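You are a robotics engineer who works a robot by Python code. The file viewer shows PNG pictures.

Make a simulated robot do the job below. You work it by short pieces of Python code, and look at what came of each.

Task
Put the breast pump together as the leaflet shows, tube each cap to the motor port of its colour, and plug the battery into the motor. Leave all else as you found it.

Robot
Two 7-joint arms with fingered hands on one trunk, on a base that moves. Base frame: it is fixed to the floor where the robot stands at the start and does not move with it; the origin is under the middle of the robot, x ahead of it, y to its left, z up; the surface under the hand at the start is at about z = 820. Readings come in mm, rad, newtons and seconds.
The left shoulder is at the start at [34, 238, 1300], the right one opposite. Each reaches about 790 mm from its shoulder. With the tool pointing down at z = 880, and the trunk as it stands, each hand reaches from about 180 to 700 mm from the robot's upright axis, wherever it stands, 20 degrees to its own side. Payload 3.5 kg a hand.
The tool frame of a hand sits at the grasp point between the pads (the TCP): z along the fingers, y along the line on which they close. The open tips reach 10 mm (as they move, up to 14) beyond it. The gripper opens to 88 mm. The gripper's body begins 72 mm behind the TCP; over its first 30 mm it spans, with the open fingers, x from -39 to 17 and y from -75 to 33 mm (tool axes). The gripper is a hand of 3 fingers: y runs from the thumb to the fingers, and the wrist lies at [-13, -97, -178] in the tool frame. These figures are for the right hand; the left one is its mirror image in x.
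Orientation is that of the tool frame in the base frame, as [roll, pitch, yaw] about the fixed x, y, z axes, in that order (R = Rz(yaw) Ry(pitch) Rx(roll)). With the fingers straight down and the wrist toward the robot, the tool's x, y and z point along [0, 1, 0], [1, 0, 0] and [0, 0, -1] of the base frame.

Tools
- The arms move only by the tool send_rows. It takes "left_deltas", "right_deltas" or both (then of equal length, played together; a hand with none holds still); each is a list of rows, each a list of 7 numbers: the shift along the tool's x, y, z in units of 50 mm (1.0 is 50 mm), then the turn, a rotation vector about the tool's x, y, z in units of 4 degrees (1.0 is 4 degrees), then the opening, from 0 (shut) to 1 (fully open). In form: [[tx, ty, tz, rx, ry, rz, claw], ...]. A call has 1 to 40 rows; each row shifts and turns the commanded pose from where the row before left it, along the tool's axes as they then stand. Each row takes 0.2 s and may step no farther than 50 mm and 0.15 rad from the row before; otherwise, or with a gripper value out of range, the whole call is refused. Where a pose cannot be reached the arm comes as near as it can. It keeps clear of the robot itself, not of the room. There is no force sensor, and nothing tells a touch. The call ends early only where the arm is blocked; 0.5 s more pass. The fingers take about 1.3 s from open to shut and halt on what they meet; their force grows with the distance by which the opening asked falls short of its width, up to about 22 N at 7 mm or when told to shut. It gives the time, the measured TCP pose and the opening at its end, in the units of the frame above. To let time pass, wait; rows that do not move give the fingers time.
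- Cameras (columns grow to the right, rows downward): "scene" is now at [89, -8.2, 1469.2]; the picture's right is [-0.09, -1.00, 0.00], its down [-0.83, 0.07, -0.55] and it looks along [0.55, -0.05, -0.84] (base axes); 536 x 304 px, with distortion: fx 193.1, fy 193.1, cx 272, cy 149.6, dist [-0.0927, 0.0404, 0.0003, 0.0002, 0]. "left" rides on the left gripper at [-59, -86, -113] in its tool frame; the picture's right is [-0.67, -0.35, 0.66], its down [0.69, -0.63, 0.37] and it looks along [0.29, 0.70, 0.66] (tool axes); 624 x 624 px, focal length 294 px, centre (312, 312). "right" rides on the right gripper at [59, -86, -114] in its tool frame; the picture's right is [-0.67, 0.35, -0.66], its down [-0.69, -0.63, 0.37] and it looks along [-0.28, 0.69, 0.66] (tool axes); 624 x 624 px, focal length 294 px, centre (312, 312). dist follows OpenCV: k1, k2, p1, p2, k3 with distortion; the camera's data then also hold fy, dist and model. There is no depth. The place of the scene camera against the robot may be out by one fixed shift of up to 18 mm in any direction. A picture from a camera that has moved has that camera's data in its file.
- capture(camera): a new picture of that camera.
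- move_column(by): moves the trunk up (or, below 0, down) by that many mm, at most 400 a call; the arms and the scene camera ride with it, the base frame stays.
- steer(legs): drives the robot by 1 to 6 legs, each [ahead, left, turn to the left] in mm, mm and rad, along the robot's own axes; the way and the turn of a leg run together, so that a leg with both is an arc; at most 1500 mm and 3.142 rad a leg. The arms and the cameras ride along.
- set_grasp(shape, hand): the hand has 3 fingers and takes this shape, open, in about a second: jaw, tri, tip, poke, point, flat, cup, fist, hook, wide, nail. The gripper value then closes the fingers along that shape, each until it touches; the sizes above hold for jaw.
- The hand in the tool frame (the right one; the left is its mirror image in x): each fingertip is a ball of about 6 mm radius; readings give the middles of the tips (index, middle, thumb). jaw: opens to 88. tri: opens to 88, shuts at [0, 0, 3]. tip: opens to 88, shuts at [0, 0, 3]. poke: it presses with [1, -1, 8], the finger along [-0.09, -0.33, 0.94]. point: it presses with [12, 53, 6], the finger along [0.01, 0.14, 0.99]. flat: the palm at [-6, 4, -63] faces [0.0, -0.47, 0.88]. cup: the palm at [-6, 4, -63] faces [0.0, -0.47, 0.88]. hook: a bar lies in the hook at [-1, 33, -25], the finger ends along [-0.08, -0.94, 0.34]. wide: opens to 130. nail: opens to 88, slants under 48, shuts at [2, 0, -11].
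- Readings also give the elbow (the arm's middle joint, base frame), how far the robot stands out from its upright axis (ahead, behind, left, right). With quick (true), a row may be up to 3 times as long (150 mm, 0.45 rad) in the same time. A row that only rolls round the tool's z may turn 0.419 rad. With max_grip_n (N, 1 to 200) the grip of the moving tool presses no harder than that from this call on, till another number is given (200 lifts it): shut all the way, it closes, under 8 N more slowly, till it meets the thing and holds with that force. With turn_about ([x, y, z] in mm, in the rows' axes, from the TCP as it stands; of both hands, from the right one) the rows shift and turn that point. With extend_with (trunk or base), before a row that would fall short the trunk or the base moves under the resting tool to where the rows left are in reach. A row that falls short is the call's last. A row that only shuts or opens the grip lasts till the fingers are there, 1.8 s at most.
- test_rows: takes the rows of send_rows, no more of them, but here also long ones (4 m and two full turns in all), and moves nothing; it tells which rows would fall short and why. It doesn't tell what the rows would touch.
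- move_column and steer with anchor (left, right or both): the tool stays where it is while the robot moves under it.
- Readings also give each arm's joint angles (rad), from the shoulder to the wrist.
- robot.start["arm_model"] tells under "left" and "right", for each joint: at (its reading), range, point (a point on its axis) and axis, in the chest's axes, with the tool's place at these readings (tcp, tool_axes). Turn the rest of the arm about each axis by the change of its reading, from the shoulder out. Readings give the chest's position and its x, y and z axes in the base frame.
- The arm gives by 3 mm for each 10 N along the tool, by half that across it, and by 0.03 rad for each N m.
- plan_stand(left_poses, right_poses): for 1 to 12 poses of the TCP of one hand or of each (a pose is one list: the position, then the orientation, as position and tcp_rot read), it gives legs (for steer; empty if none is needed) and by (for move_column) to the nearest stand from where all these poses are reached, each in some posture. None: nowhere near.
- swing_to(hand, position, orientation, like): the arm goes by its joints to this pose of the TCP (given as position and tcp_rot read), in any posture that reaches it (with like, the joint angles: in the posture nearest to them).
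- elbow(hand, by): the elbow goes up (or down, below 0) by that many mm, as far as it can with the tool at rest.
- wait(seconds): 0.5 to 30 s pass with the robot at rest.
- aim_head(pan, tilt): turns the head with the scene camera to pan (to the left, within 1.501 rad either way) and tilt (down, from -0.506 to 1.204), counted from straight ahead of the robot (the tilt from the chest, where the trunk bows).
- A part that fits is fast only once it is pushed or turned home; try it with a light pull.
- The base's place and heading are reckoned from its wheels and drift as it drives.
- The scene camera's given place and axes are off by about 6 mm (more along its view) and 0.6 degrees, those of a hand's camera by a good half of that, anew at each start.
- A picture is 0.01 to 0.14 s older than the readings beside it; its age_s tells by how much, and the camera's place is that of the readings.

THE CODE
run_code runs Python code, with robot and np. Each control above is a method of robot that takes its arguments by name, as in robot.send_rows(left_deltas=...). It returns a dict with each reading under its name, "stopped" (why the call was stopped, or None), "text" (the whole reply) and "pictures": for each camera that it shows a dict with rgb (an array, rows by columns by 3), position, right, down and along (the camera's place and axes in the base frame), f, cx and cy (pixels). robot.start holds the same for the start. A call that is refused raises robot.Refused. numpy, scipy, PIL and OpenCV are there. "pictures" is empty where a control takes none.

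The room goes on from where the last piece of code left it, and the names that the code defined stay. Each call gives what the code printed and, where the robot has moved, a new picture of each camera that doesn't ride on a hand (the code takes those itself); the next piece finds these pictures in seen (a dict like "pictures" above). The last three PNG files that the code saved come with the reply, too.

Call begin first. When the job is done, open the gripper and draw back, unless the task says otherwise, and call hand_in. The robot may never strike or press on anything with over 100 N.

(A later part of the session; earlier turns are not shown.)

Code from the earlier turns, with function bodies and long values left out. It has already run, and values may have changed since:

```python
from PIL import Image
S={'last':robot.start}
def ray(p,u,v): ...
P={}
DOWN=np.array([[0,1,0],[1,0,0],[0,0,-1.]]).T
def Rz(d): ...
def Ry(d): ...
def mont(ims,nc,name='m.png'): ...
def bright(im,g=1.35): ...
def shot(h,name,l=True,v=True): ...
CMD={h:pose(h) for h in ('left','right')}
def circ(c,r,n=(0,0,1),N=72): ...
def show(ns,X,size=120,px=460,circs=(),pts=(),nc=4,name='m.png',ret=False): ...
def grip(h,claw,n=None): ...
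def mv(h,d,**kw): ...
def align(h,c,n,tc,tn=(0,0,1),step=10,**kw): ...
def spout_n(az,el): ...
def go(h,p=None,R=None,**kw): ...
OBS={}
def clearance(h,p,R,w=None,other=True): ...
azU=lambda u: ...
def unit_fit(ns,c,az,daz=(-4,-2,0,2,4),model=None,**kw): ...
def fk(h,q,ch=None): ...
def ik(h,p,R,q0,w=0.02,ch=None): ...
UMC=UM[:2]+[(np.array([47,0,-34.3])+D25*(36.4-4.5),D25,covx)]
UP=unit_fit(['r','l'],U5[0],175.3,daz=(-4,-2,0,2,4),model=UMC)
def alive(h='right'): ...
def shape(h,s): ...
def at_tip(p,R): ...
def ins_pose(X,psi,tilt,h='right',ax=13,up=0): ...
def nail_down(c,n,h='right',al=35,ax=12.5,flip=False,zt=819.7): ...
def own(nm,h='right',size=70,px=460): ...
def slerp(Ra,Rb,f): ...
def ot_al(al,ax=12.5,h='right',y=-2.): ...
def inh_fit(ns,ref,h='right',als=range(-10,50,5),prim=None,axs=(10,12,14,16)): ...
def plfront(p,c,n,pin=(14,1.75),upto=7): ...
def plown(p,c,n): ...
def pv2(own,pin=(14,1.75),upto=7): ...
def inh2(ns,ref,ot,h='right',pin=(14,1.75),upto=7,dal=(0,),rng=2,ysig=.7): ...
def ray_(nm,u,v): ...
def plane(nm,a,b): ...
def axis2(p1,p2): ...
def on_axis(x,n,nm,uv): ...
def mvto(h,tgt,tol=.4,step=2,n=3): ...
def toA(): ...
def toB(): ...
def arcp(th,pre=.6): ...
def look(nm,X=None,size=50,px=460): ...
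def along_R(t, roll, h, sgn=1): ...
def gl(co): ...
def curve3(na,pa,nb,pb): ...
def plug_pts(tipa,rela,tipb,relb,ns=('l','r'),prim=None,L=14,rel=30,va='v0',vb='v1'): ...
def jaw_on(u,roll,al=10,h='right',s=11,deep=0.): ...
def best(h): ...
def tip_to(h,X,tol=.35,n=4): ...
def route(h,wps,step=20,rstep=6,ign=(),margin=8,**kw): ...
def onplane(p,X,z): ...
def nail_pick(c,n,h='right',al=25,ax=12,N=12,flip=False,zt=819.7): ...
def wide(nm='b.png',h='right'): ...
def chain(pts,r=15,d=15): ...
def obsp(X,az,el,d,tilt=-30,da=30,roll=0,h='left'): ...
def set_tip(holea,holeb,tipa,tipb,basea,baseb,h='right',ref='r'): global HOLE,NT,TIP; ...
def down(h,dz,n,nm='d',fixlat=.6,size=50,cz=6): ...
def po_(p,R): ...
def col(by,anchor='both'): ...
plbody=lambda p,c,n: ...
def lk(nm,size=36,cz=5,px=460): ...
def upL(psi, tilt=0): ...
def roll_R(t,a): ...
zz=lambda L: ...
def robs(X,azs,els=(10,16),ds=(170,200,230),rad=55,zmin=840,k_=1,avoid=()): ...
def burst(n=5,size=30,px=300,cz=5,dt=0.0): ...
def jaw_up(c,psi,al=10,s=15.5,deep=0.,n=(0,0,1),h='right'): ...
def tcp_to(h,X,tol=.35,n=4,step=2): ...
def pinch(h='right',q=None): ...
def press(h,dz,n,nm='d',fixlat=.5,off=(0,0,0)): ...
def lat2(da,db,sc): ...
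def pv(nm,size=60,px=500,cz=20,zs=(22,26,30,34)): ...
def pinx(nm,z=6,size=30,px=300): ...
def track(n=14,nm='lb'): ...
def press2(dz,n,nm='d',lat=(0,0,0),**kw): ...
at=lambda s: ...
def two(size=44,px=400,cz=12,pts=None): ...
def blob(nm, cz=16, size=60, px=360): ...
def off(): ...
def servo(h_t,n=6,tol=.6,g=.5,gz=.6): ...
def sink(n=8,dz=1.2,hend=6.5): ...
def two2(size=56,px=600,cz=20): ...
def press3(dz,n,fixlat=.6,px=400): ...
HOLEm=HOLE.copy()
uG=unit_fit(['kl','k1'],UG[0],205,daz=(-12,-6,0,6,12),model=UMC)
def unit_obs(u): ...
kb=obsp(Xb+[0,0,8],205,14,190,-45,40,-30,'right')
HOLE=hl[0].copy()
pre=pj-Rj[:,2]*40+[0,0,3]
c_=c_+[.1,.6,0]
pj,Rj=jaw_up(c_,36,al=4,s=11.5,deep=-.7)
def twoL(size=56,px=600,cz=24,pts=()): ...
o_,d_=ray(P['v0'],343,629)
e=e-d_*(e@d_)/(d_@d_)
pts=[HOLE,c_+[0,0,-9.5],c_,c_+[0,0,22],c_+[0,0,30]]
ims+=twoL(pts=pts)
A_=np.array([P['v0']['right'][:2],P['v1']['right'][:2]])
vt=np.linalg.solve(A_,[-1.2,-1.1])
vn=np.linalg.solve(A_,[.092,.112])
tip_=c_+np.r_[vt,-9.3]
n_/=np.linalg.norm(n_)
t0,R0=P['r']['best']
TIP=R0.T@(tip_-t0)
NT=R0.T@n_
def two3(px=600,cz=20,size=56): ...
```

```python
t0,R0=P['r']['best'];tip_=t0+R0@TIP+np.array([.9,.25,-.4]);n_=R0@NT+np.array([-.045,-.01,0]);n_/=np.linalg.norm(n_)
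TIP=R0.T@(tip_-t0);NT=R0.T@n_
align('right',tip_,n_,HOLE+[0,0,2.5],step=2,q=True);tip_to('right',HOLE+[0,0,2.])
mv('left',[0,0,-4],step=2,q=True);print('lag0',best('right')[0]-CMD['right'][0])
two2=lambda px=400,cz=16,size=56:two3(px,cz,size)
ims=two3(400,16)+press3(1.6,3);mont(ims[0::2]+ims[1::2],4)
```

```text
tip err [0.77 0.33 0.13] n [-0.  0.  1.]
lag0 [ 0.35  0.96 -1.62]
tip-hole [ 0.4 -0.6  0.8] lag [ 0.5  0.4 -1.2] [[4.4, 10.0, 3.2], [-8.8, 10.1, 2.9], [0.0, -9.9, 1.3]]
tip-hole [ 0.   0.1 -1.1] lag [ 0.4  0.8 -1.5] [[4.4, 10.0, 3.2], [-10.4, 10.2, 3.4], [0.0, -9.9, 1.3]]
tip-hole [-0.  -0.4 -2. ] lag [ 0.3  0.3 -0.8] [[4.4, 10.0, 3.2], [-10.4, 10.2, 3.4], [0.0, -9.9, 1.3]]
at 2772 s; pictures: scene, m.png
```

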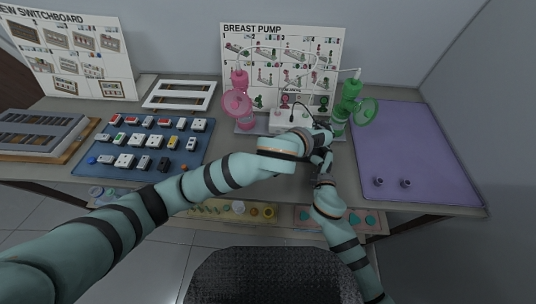

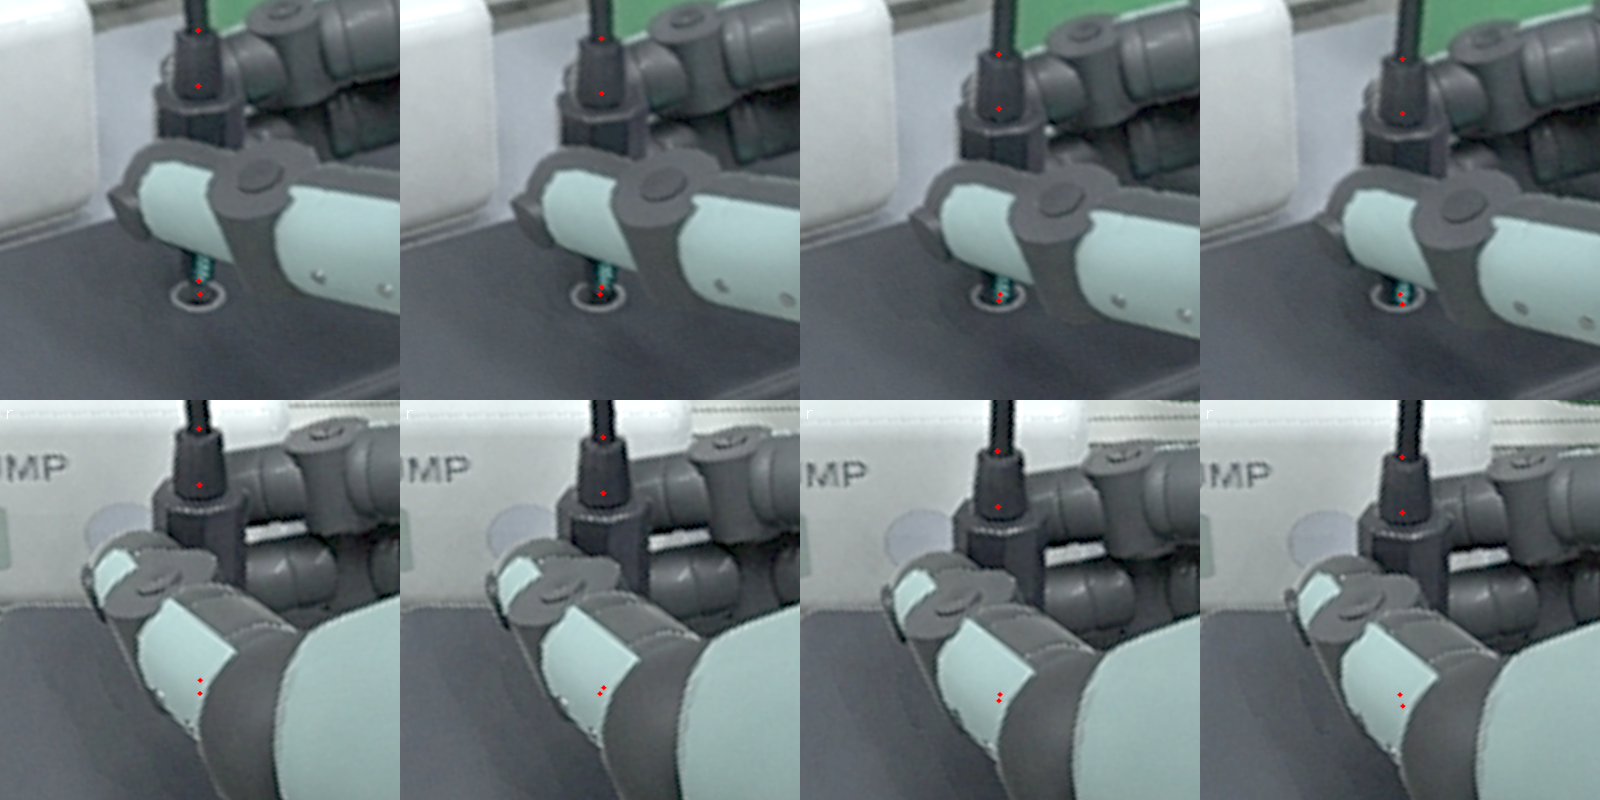

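```python
grip('right',0,17);mv('left',[0,0,-4],step=2,q=True)
ims=press3(1.5,4);mont(ims[0::2]+ims[1::2],4)
```

```text
grip right 6.6 [[3.6, 9.6, 3.7], [-10.1, 10.3, 3.6], [0.0, -9.9, 1.3]] None
tip-hole [-0.3  0.2 -3.1] lag [-0.1  0.5 -0.4] [[3.6, 9.6, 3.7], [-10.1, 10.3, 3.6], [0.0, -9.9, 1.3]]
tip-hole [-0.6 -0.2 -4.1] lag [-0.5  0.3  0.1] [[3.6, 9.6, 3.7], [-10.1, 10.3, 3.6], [0.0, -9.9, 1.3]]
tip-hole [-0.1  0.2 -5. ] lag [-0.4  0.6  0.6] [[3.6, 9.6, 3.7], [-10.1, 10.3, 3.6], [-0.2, -9.1, 1.9]]
tip-hole [ 0.1  0.5 -6. ] lag [-0.3  1.   1.1] [[3.6, 9.6, 3.7], [-10.1, 10.3, 3.6], [-0.2, -9.1, 1.9]]
at 2776 s; pictures: scene, m.png
```

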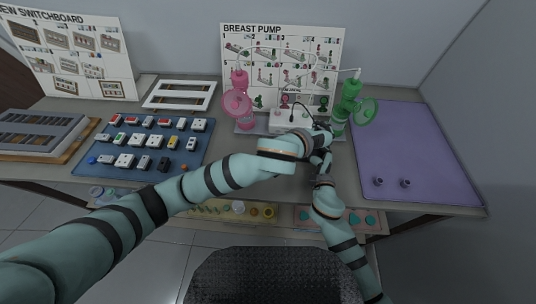

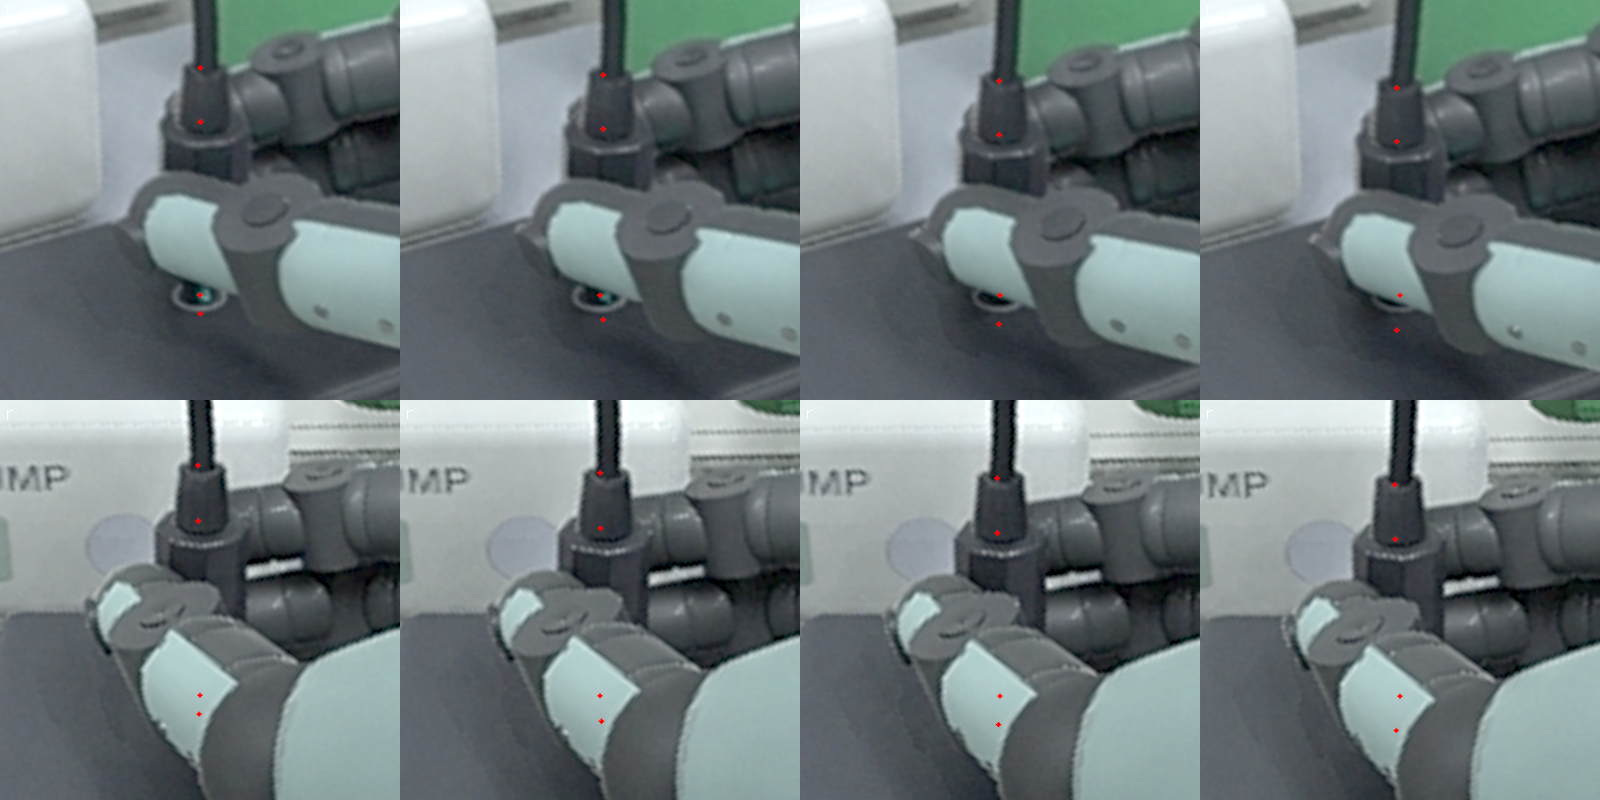

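```python
mv('right',[0,0,2.2],step=1,q=True);t1,R1_=best('right');grip('right',0.25)
tcp_to('right',t1+[0,0,4.5]+np.r_[(HOLE-(t1+R1_@TIP))[:2],0],tol=.5)
ims=pv('r1',px=400,cz=18)
grip('right',0,20);mv('left',[0,0,-3],step=2,q=True);print('lag0',best('right')[0]-CMD['right'][0])
pj=best('right')[0]
ims+=pv('r2',px=400,cz=18)+press2(1.6,6,px=400,cz=18);mont([(255*(im/255.)**.6).astype(np.uint8) for im in ims],4)
```

```text
grip right 21.0 [[5.0, 17.4, 4.2], [-9.6, 17.6, 3.7], [0.0, -18.2, 3.0]] None
tcp err [ 0.79 -0.02 -0.3 ] True
grip right 4.6 [[3.9, 7.5, 2.8], [-9.5, 9.4, 4.7], [-2.7, -8.8, 1.9]] None
lag0 [1.16 1.05 1.23]
tcp-pj [-0.1  0.2 -0.3] lag [1.1 1.3 2.6] [[3.9, 7.5, 2.8], [-9.5, 9.4, 4.7], [-1.9, -8.4, 2.8]]
tcp-pj [-0.2  0.5 -0.6] lag [1.  1.5 3.8] [[3.9, 7.5, 2.8], [-9.5, 9.4, 4.7], [-0.5, -8.1, 2.5]]
tcp-pj [-0.1  0.5 -0.8] lag [1.1 1.5 5.2] [[3.9, 7.5, 2.8], [-9.9, 10.3, 3.1], [-0.5, -8.1, 2.5]]
tcp-pj [ 0.2  0.9 -4.7] lag [1.4 1.9 2.9] [[2.8, 7.4, 3.0], [-9.6, 8.4, 4.5], [1.9, -6.9, 1.0]]
tcp-pj [-0.1  1.2 -5.1] lag [1.1 2.2 4.1] [[2.8, 7.4, 3.0], [-9.6, 8.4, 4.5], [1.9, -6.9, 1.0]]
tcp-pj [-0.   1.1 -6.2] lag [1.1 2.1 4.6] [[2.8, 7.4, 3.0], [-8.6, 10.2, 3.9], [2.1, -6.9, 0.3]]
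at 2788 s; pictures: scene, m.png
```

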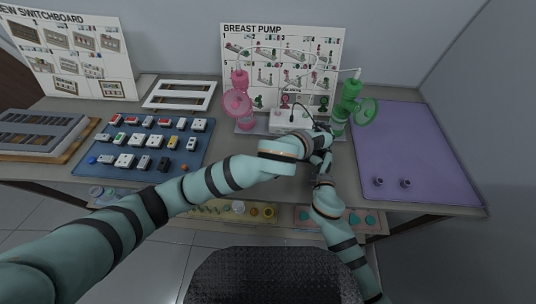

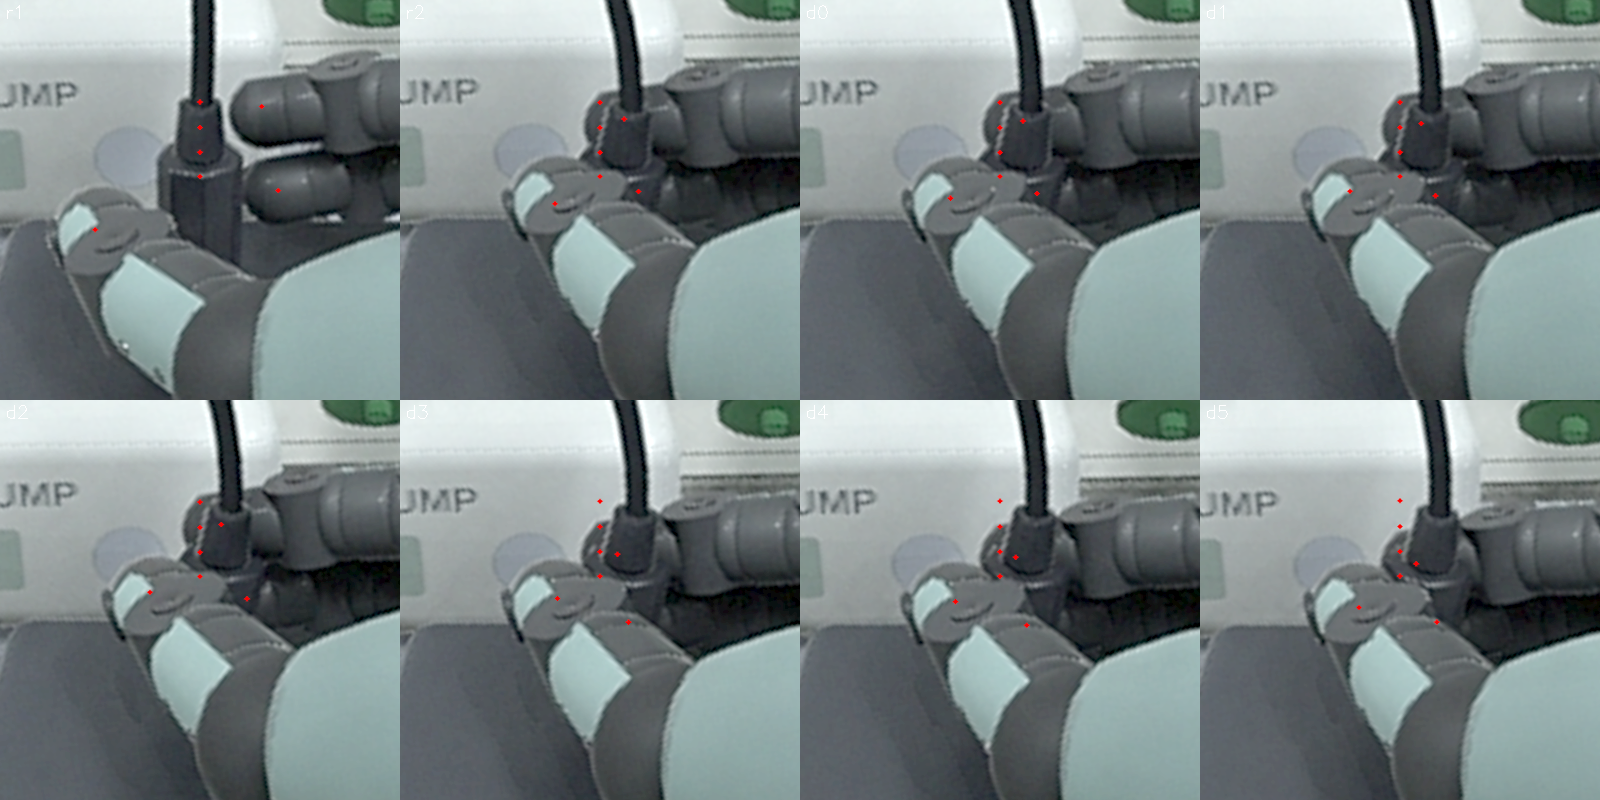

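```python
mv('right',[0,0,4],step=1.5,q=True);grip('right',0.27)
ims=pv('r1',px=500,cz=18)
mv('right',-Rj[:,2]*40+[0,0,8],step=6,q=True)
ims+=twoL(size=56,px=500,cz=18,pts=[HOLE,HOLE+[0,0,22],HOLE+[0,0,26]]);mont(ims,3);print('tcpv' in P['l'])
```

```text
grip right 23.2 [[5.3, 17.2, 2.8], [-9.9, 18.2, 3.1], [0.9, -19.6, 3.5]] None
True
at 2793 s; pictures: scene, m.png
```

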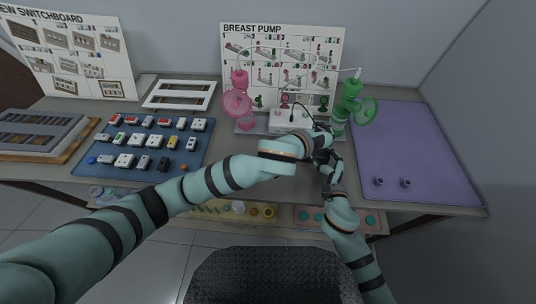

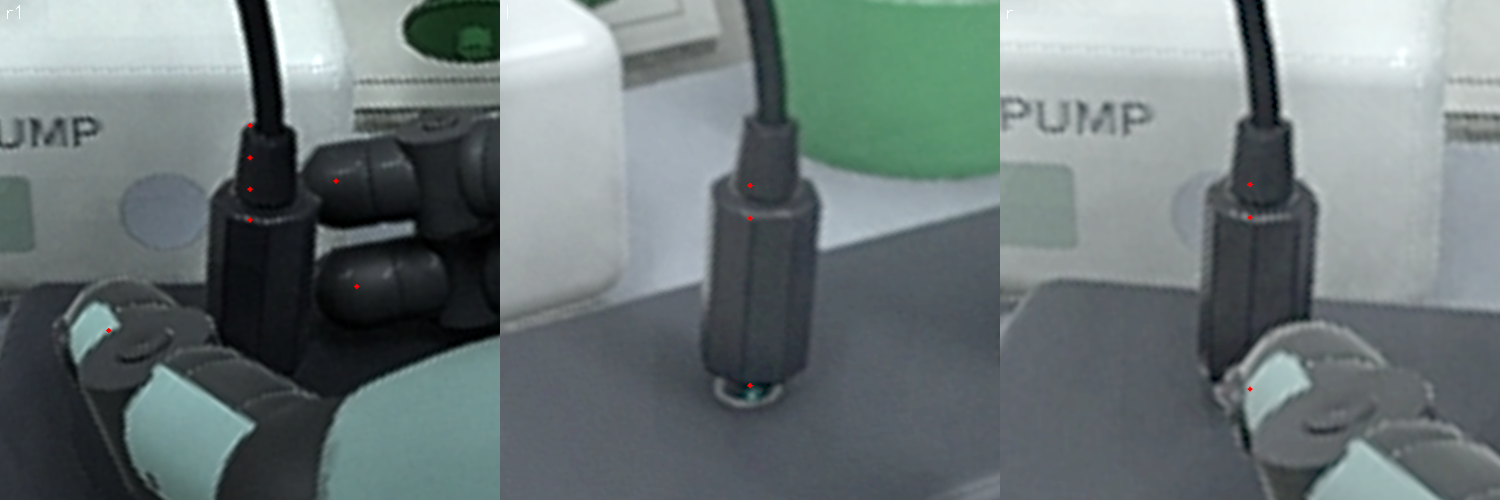

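```python
pj,Rj=jaw_up(HOLE+[0,0,4.0],32,al=6,s=13.5,deep=-1.4)
t_,R_=best('right');go('right',CMD['right'][0]+(pj-Rj[:,2]*35+[0,0,3]-t_),Rj,step=4,rstep=2,q=True)
t_,R_=best('right');go('right',CMD['right'][0]+(pj-t_),step=5,q=True);tcp_to('right',pj,tol=.35,n=5)
pts=[HOLE,HOLE+[0,0,22],HOLE+[0,0,26],HOLE+[0,0,34]]
ims=twoL(size=50,px=500,cz=20,pts=pts);grip('right',0,12);ims+=twoL(size=50,px=500,cz=20,pts=pts);mont(ims,2);print('tcpv' in P['l'],P['r']['best'][0]-pj,S['last']['right_joint angles'])
```

```text
tcp err [0.16 0.09 0.1 ] True
grip right 7.2 [[4.2, 9.5, 2.3], [-9.4, 10.8, 4.3], [-0.3, -9.8, 3.4]] None
True [0.12 0.04 0.  ] [-0.138, -0.016, -0.415, 1.817, -1.229, -0.541, 2.918]
at 2804 s; pictures: scene, m.png
```

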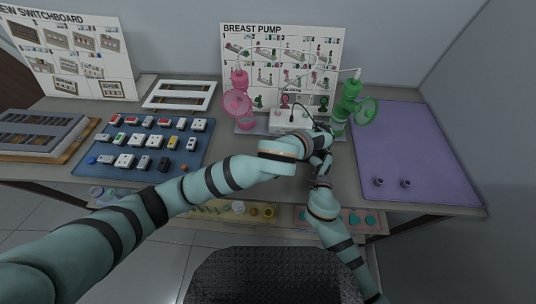

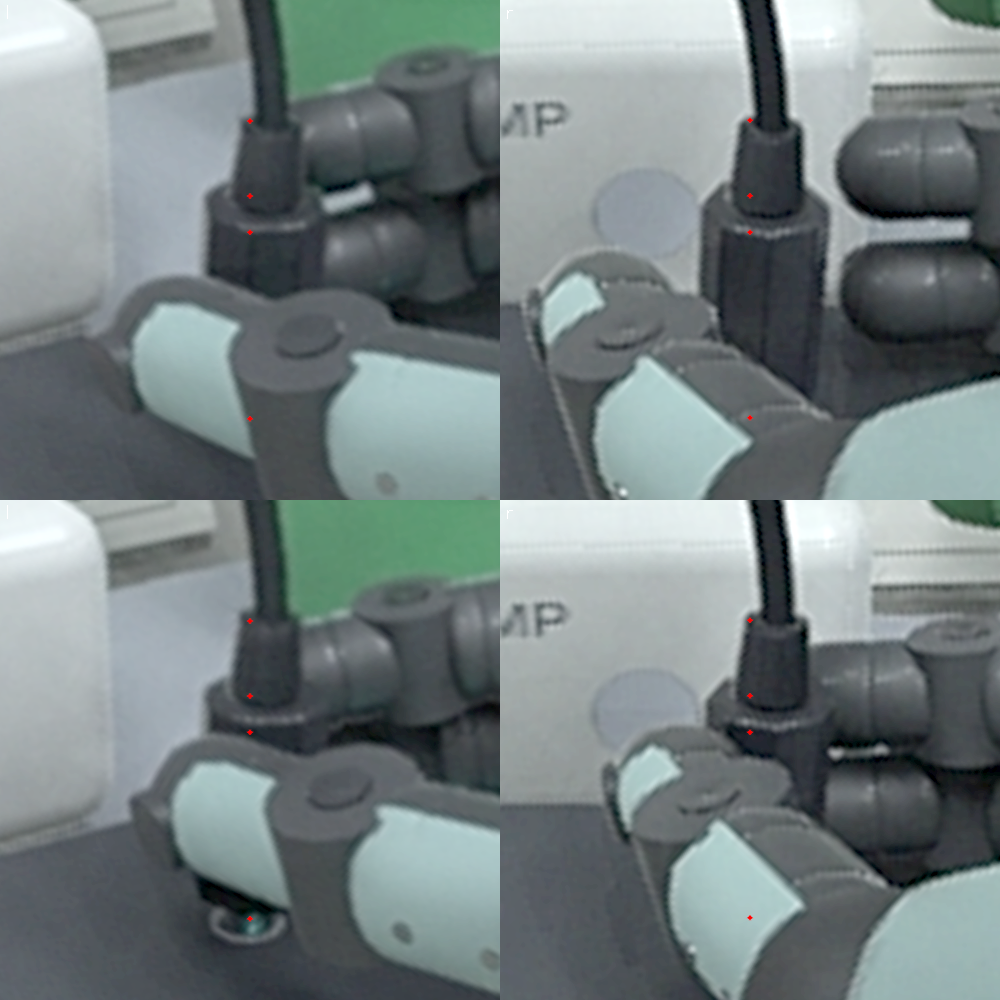

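```python
n_=np.array([-.01,-.065,1]);n_/=np.linalg.norm(n_);dl=P['r']['best'][0]-CMD['right'][0]
align('right',HOLE-dl-[0,0,2],n_,HOLE-dl-[0,0,2],step=1,q=True)
grip('right',0,18);ims=twoL(size=50,px=400,cz=20,pts=pts);pj=P['r']['best'][0];print('lag0',pj-CMD['right'][0])
for i in range(4):
    mv('right',[0,0,-1.7],step=1,q=True);ims+=twoL(size=50,px=400,cz=20,pts=pts);t=P['r']['best'][0];print(np.round(t-pj,1),'lag',np.round(t-CMD['right'][0],1),S['last']['right_fingertips'])
mont(ims[0::2]+ims[1::2],5)
```

```text
grip right 5.9 [[4.8, 10.6, 3.3], [-8.5, 9.1, 3.6], [1.2, -10.2, 2.5]] None
lag0 [-0.8  -0.03 -1.47]
[ 0.5 -0.7 -0.5] lag [-0.3 -0.8 -0.2] [[6.0, 9.6, 3.4], [-8.5, 9.1, 3.6], [1.2, -10.2, 2.5]]
[ 0.4 -1.1 -1.5] lag [-0.4 -1.1  0.4] [[6.0, 9.6, 3.4], [-8.5, 9.1, 3.6], [1.8, -10.2, 2.6]]
[ 0.4 -1.1 -1.9] lag [-0.4 -1.2  1.7] [[6.0, 9.6, 3.4], [-8.5, 9.1, 3.6], [1.8, -10.2, 2.6]]
[ 0.4 -0.7 -3.9] lag [-0.4 -0.7  1.4] [[6.0, 9.6, 3.4], [-8.5, 9.1, 3.6], [1.7, -9.1, 1.8]]
at 2809 s; pictures: scene, m.png
```

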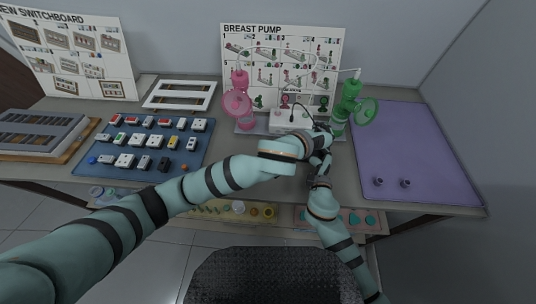

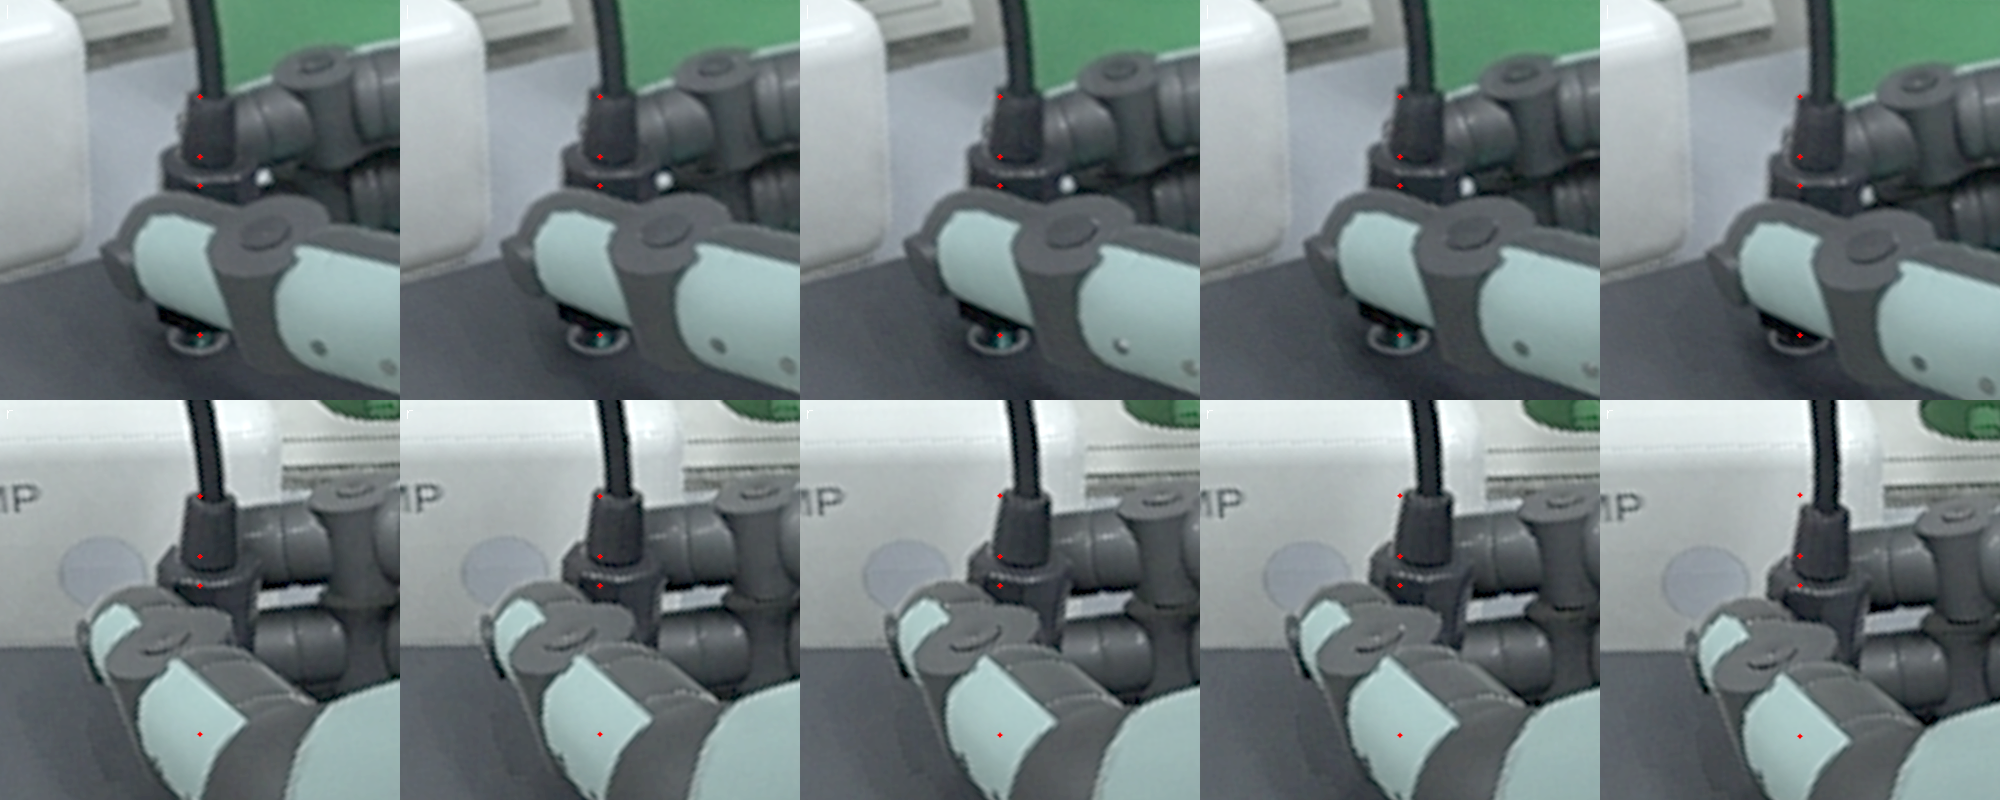

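```python
ims=[]
for i,d in enumerate(([.3,1.7,-1.],[0,0,-1.6],[0,0,-1.6],[0,0,-1.6])):
    mv('right',d,step=1,q=True);ims+=twoL(size=50,px=400,cz=20,pts=pts);t=P['r']['best'][0];print(np.round(t-pj,1),'lag',np.round(t-CMD['right'][0],1),S['last']['right_fingertips'])
    if (t-CMD['right'][0])[2]>5.5: break
mont(ims[0::2]+ims[1::2],len(ims)//2)
```

```text
[ 0.4 -0.1 -5. ] lag [-0.7 -1.8  1.3] [[6.0, 9.6, 3.4], [-8.5, 9.1, 3.6], [1.8, -9.3, 2.1]]
[ 0.1  0.6 -5.6] lag [-1.  -1.1  2.3] [[6.0, 9.6, 3.4], [-8.7, 9.6, 3.5], [0.9, -10.8, 1.6]]
[-0.   0.6 -5.9] lag [-1.1 -1.1  3.7] [[6.0, 9.6, 3.4], [-8.7, 9.6, 3.5], [0.9, -10.8, 1.6]]
[-0.2  1.  -5.8] lag [-1.3 -0.7  5.3] [[6.0, 9.6, 3.4], [-8.7, 9.6, 3.5], [0.8, -9.5, 1.4]]
at 2812 s; pictures: scene, m.png
```

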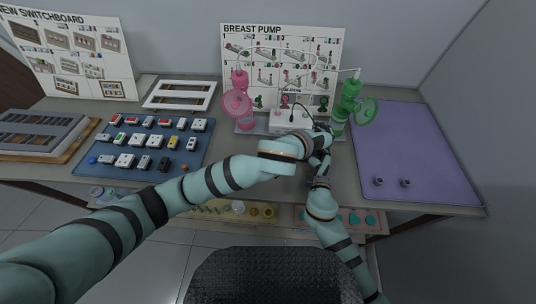

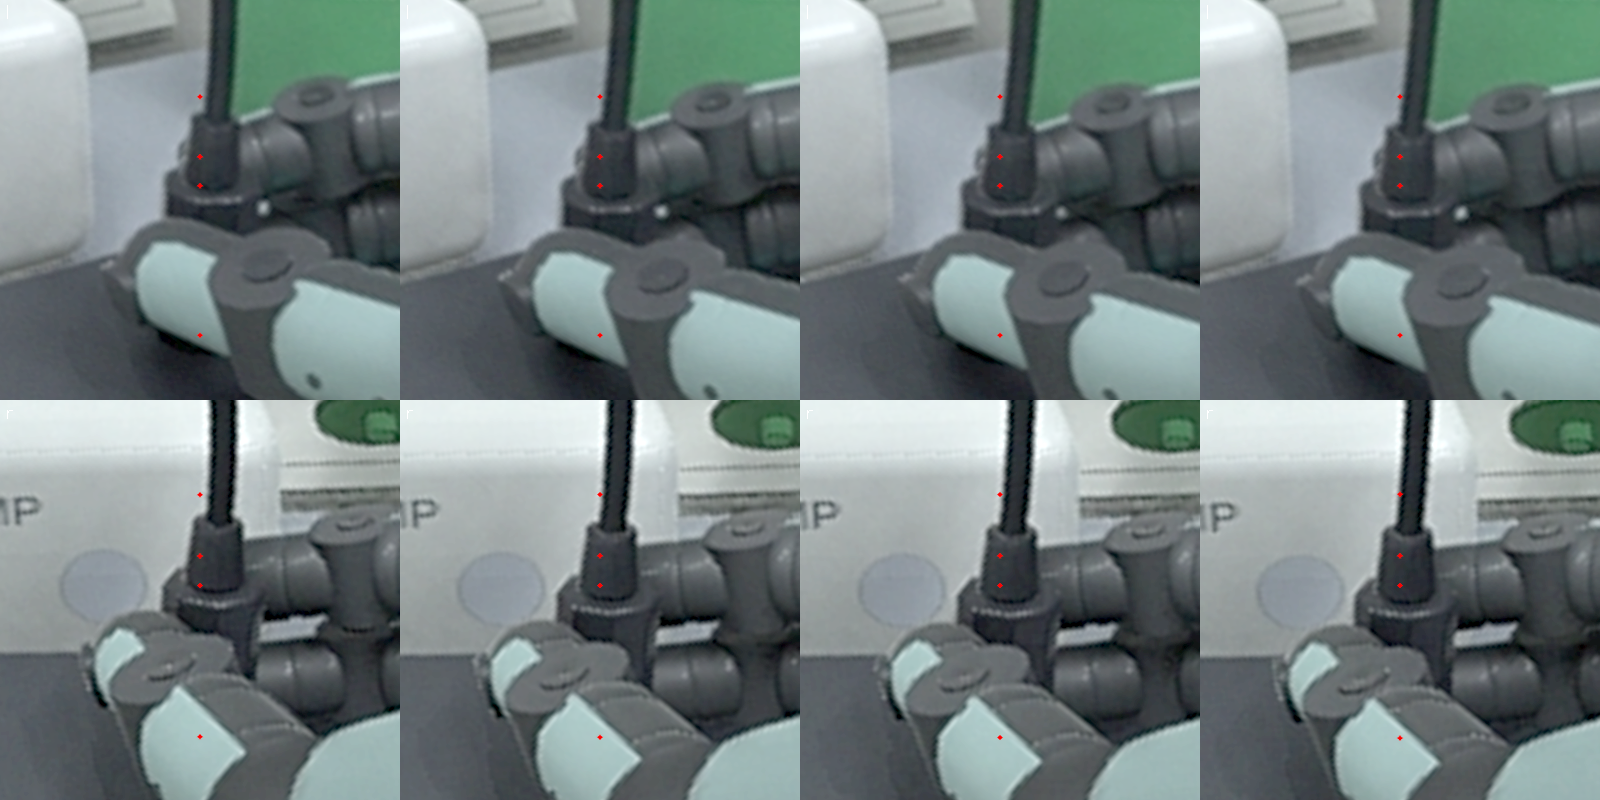

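```python
mv('right',[0,0,6],step=1.5,q=True);grip('right',0.27)
Rc_=CMD['right'][1];mv('right',-Rc_[:,2]*40+[0,0,14],step=6,q=True)
route('right',[(np.array([425,70,902.]),slerp(kb[1],Rj,.8)),(np.array([430,35,905.]),slerp(kb[1],Rj,.4)),kb])
ims=twoL(size=56,px=700,cz=14,pts=[HOLE,HOLE+[0,0,22]]);mont(ims,2);print('tcpv' in P['l'],'tcpv' in P['r'])
```

```text
grip right 26.1 [[5.1, 18.2, 3.3], [-8.8, 18.2, 4.5], [0.0, -18.8, 1.5]] None
5 rows: every row is in reach
right [447.3  -4.1 908.1] [0.143, 0.927, -0.719, 2.232, -0.351, -1.094, 1.363] [84.4, -237.4, 1006.6] 25.5
True True
at 2823 s; pictures: scene, m.png
```

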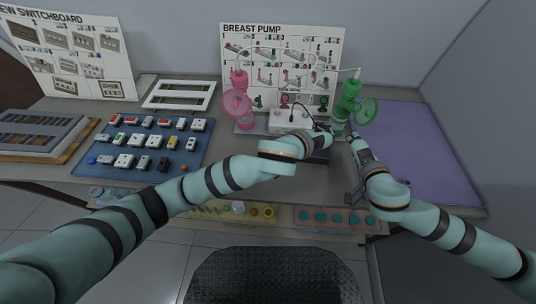

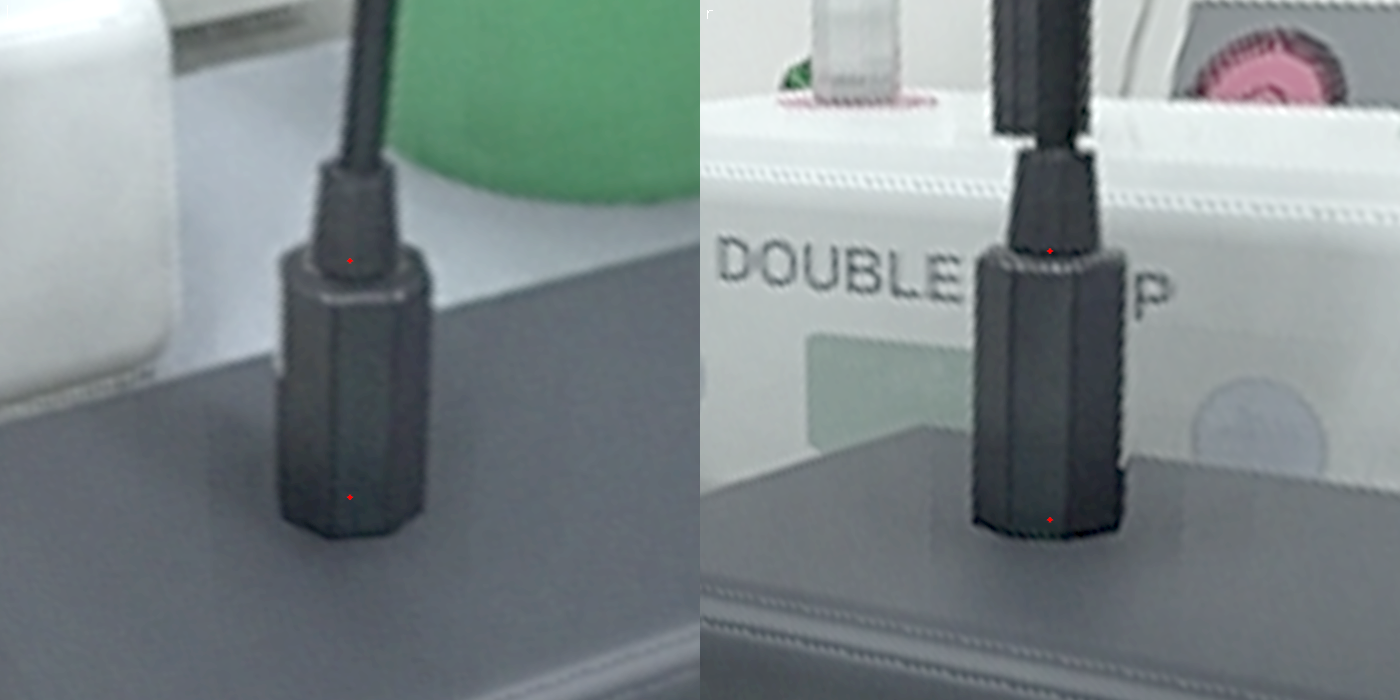

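```python
OBS['kb']=chain([HOLE,HOLE+[0,0,50]],r=7,d=8)
grip('left',0.6);pl,Rl=CMD['left']
route('left',[(pl-Rl[:,2]*45+[0,5,5],Rl)],step=6);robot.wait(seconds=1)
shot('left','l',v=False);shot('right','r',v=False)
Image.fromarray(np.hstack([bright(P[n]['rgb'],1.3) for n in ('l','r')])).save('b.png')
```

```text
grip left 51.8 [[-5.1, 32.0, 3.0], [10.1, 32.3, 3.1], [0.5, -32.7, 1.8]] None
1 rows: every row is in reach
left [419.1 122.7 994.8] [0.658, 0.225, -0.97, 2.091, 0.307, -1.264, -0.286] [221.1, 492.8, 960.1] 51.8
at 2828 s; pictures: scene, b.png
```

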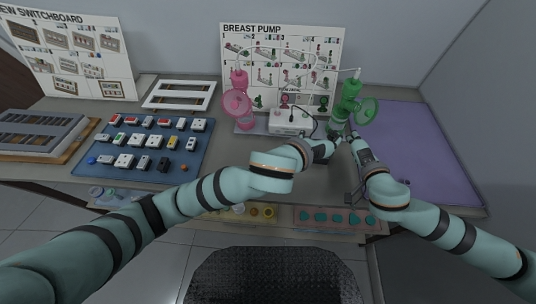

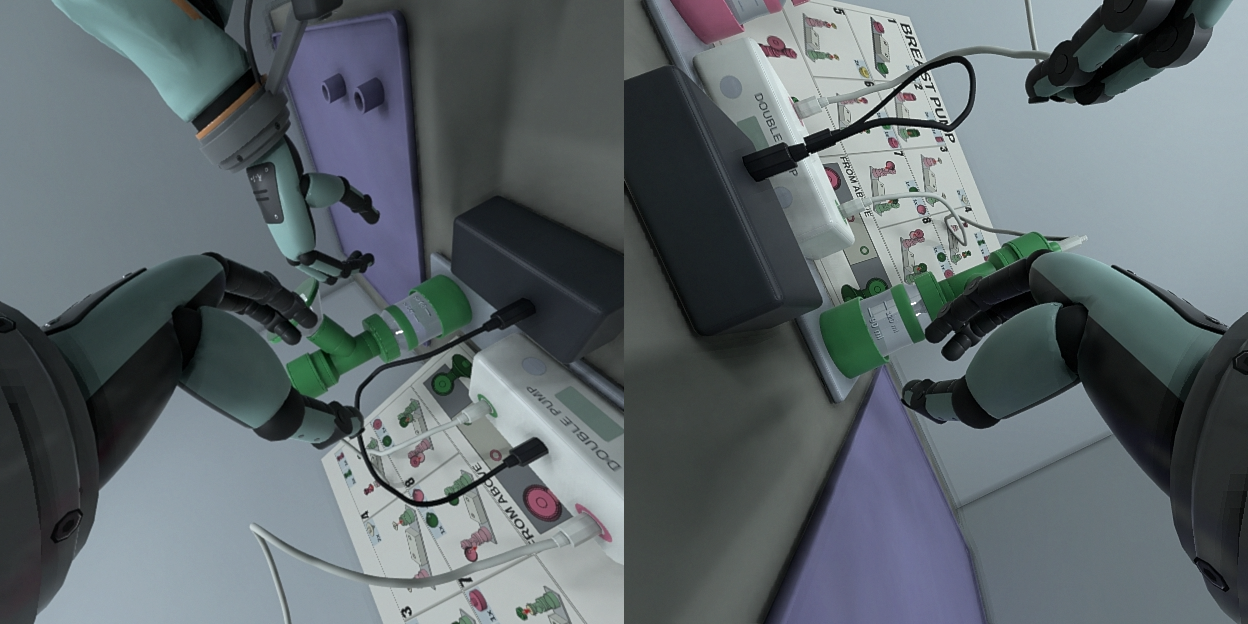

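```python
OBS['karch']=chain([HOLE+[0,0,30],(478,110,960),(515,135,1000),(555,168,975),HOLEm+[0,0,30]],r=10,d=10)
Rn0=Rz(-20)@Ry(-55)@DOWN
pl,Rl=CMD['left']
route('left',[(np.array([405,200,990.]),slerp(Rl,Rn0,.4)),(np.array([410,300,960.]),Rn0)],claw=0.4)
vr=(np.array([405,-10,960.]),Rz(0)@Ry(-60)@DOWN)
route('right',[(np.array([415,-5,930.]),slerp(CMD['right'][1],vr[1],.5)),vr])
shot('left','ul');shot('right','ur')
Image.fromarray(np.hstack([bright(P[n]['rgb'],1.2) for n in ('ul','ur')])).save('b.png')
```

```text
4 rows: every row is in reach
left [411.4 302.6 960.6] [-0.197, 0.133, -0.456, 2.257, -0.072, -0.41, 0.269] [-31.4, 495.7, 906.5] 35.5
2 rows: every row is in reach
right [403.6 -10.1 959.4] [-0.152, 0.831, -0.571, 2.311, -0.951, -0.976, 1.927] [0.6, -226.2, 988.6] 25.5
loc 80 dt [-2.21 -0.09 -0.01] dr [ 0.1  -0.01  0.03] rms 0.049
loc 80 dt [-0.23 -0.74  0.01] dr [-0.03 -0.03  0.02] rms 0.03
at 2834 s; pictures: scene, b.png
```

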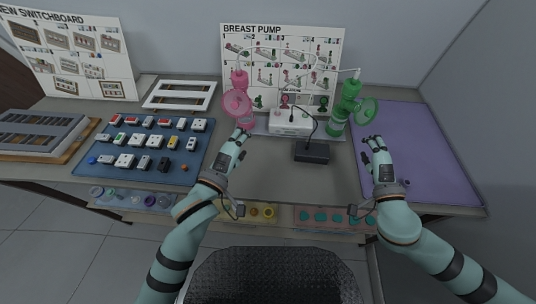

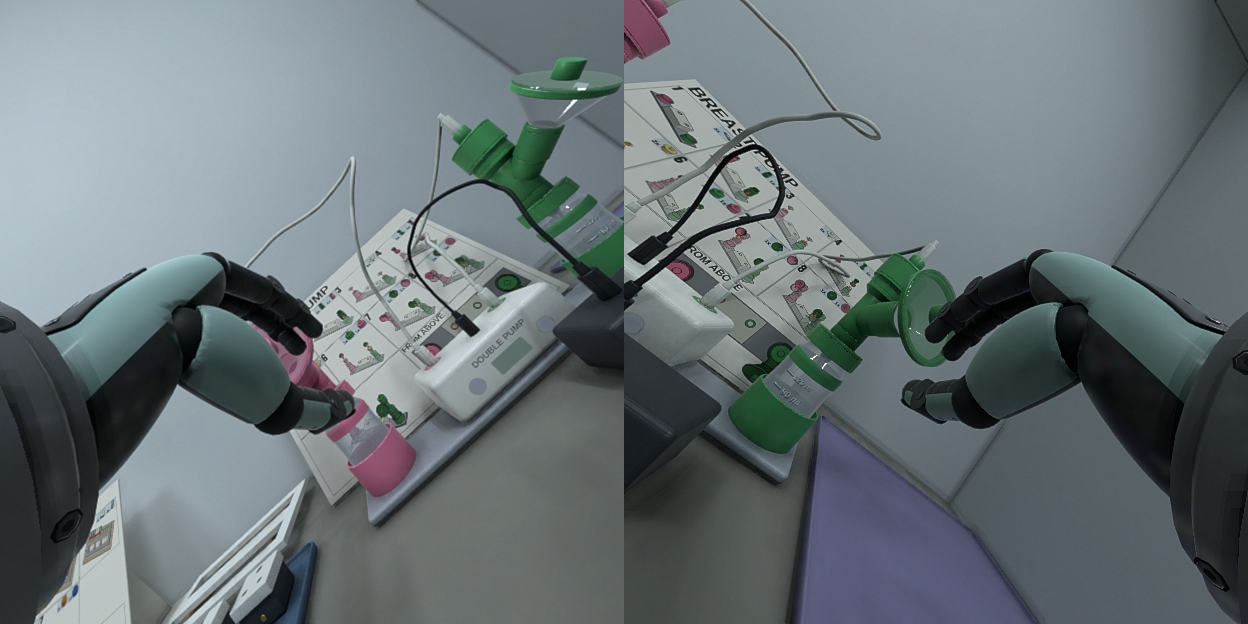

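```python
uG=unit_fit(['ul','ur'],uG[0],208,daz=(-10,-5,0,5,10),model=UMC)
route('left',[(np.array([420,420,965.]),Rz(-5)@Ry(-55)@DOWN)]);shot('left','ul2',v=False)
route('left',[(np.array([470,460,965.]),Rz(-25)@Ry(-45)@DOWN)]);shot('left','ul3',v=False)
uP=unit_fit(['ul2','ul3'],UP[0],172,daz=(-10,-5,0,5,10),model=UMC)
def marks(u):
    c=u[0];az=azU(u);d=spout_n(az,25);m=np.array([c[0],c[1],984.5])+spout_n(az,0)*47;return list(circ(m+d*35,40,d,24))+[m+d*50,c+[0,0,33.5]]
ims=show(['ul','ur'],uG[0]+[-30,0,-50],size=280,px=480,pts=marks(uG),ret=True)+show(['ul2','ul3'],uP[0]+[-30,0,-50],size=280,px=480,pts=marks(uP),ret=True);mont(ims,4)
```

```text
unit c [ 567.4    8.9 1019.1] z [-0.01 -0.    1.  ] az 204.2 scores [0.52 0.52 0.53 0.38 0.38] shield [498.4 -22.1 997.4]
1 rows: every row is in reach
left [420.5 422.  965.3] [-0.293, 0.117, -0.201, 2.32, -0.068, -0.393, 0.312] [-55.5, 495.0, 913.0] 35.5
1 rows: every row is in reach
left [471.1 463.3 963.6] [0.007, 0.841, -0.213, 2.147, 0.511, -0.387, 0.483] [41.2, 691.1, 992.8] 35.5
unit c [ 598.   327.6 1018.8] z [-0.  0.  1.] az 176.5 scores [0.27 0.25 0.28 0.45 0.25] shield [522.3 332.2 997.7]
at 2838 s; pictures: scene, m.png
```

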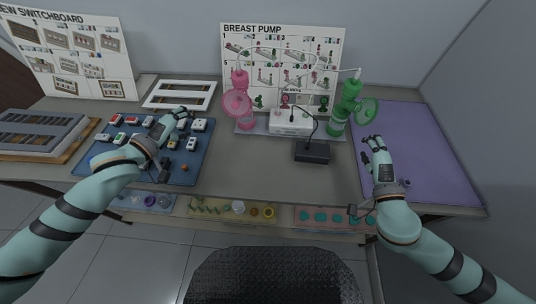

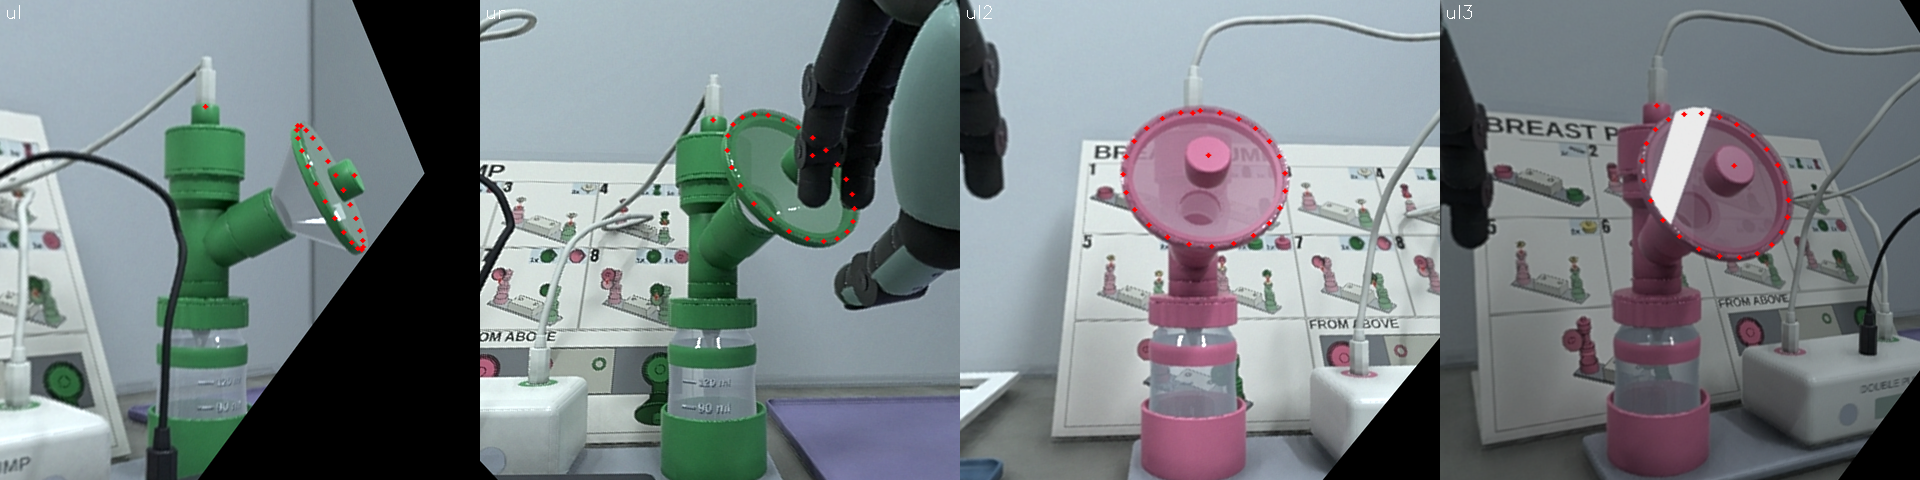

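```python
OBS['g']=unit_obs(uG);OBS['p']=unit_obs(uP)
def dnR(psi,tilt):
    z=spout_n(psi,-tilt);x=-spout_n(psi,90-tilt);return np.c_[x,np.cross(z,x),z]
def fork(az,s=50,c=None):
    c=uG[0] if c is None else c;d=spout_n(az,25);m=np.array([c[0],c[1],984.5])+spout_n(az,0)*47;R=dnR(az-180,25);return m+d*s-R@np.array([-1.,0,0]),R
q=np.array(S['last']['right_joint angles'])
for az,s in ((204,95),(204,50),(188,50),(170,50),(170,95)):
    p,R=fork(az,s);q,e=ik('right',p,R,q);print(az,s,np.round(p),np.round(q,2),round(e,2),np.round(fk('right',q)[2][3]),{k:round(v) for k,v in clearance('right',p,R,w=30).items() if v<60})
```

```text
204 95 [ 445.  -45. 1024.] [ 0.11  1.34 -0.17  1.99 -0.98  0.8   0.44] 0.0 [  78. -303. 1130.] {'g': 34}
204 50 [ 483.  -29. 1005.] [ 0.3   1.24 -0.34  1.87 -1.07  0.81  0.47] 0.0 [ 116. -289. 1106.] {'g': 1}
188 50 [ 476.   -4. 1005.] [ 0.18  1.09 -0.22  2.13 -1.85  0.61  1.33] 0.0 [  95. -274. 1061.] {'g': -12}
170 50 [ 476.   25. 1005.] [ 0.17  0.68 -0.18  2.3  -2.83  1.03  1.78] 0.0 [  97. -194.  967.] {'g': -1, 'karch': 55}
170 95 [ 436.   32. 1024.] [ 0.09  0.61 -0.1   2.46 -2.83  1.17  1.67] 0.58 [  71. -181.  953.] {'g': 39}
at 2838 s; pictures: none, as the robot has not moved
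```

```python
def push_k(az,s=51,gap=0.,c=None):
    c=uG[0] if c is None else c;d=spout_n(az,25);m=np.array([c[0],c[1],984.5])+spout_n(az,0)*47;R=Rz(az-180)@Ry(-65)@DOWN;return m+d*s-R@np.array([21.+gap,4,0]),R
q=np.array(S['last']['right_joint angles'])
for az,s,g in ((204,85,8),(204,51,8),(188,51,0),(168,51,0),(168,75,8)):
    p,R=push_k(az,s,g);q,e=ik('right',p,R,q);print(az,s,np.round(p),np.round(q,2),round(e,2),np.round(fk('right',q)[2][3]),{k:round(v) for k,v in clearance('right',p,R,w=0).items() if v<60})
show(['ul'],uG[0]+[-70,-30,-20],size=90,px=600,pts=[np.array([uG[0][0],uG[0][1],984.5])+spout_n(204.2,0)*47+spout_n(204.2,25)*s for s in (35,40,45,50)])
```

```text
204 85 [ 464.  -69. 1017.] [ 0.06  1.36 -0.55  2.06 -1.46 -0.74  2.94] 0.0 [  66. -303. 1123.] {'g': 26}
204 51 [ 492.  -56. 1002.] [ 0.18  1.25 -0.62  1.97 -1.49 -0.68  2.91] 0.0 [  88. -291. 1095.] {'g': 1}
188 51 [ 476.  -25. 1002.] [ 0.18  1.11 -0.69  2.17 -0.89 -0.99  2.25] 0.0 [  90. -271. 1054.] {'g': -10}
168 51 [ 470.    8. 1002.] [ 0.21  0.71 -0.72  2.2  -0.72 -1.39  1.87] 0.0 [ 101. -192.  967.] {'g': -6}
168 75 [ 447.    5. 1013.] [ 0.15  0.74 -0.72  2.29 -0.72 -1.42  1.85] 0.0 [  85. -200.  969.] {'g': 20}
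at 2838 s; pictures: m.png
```

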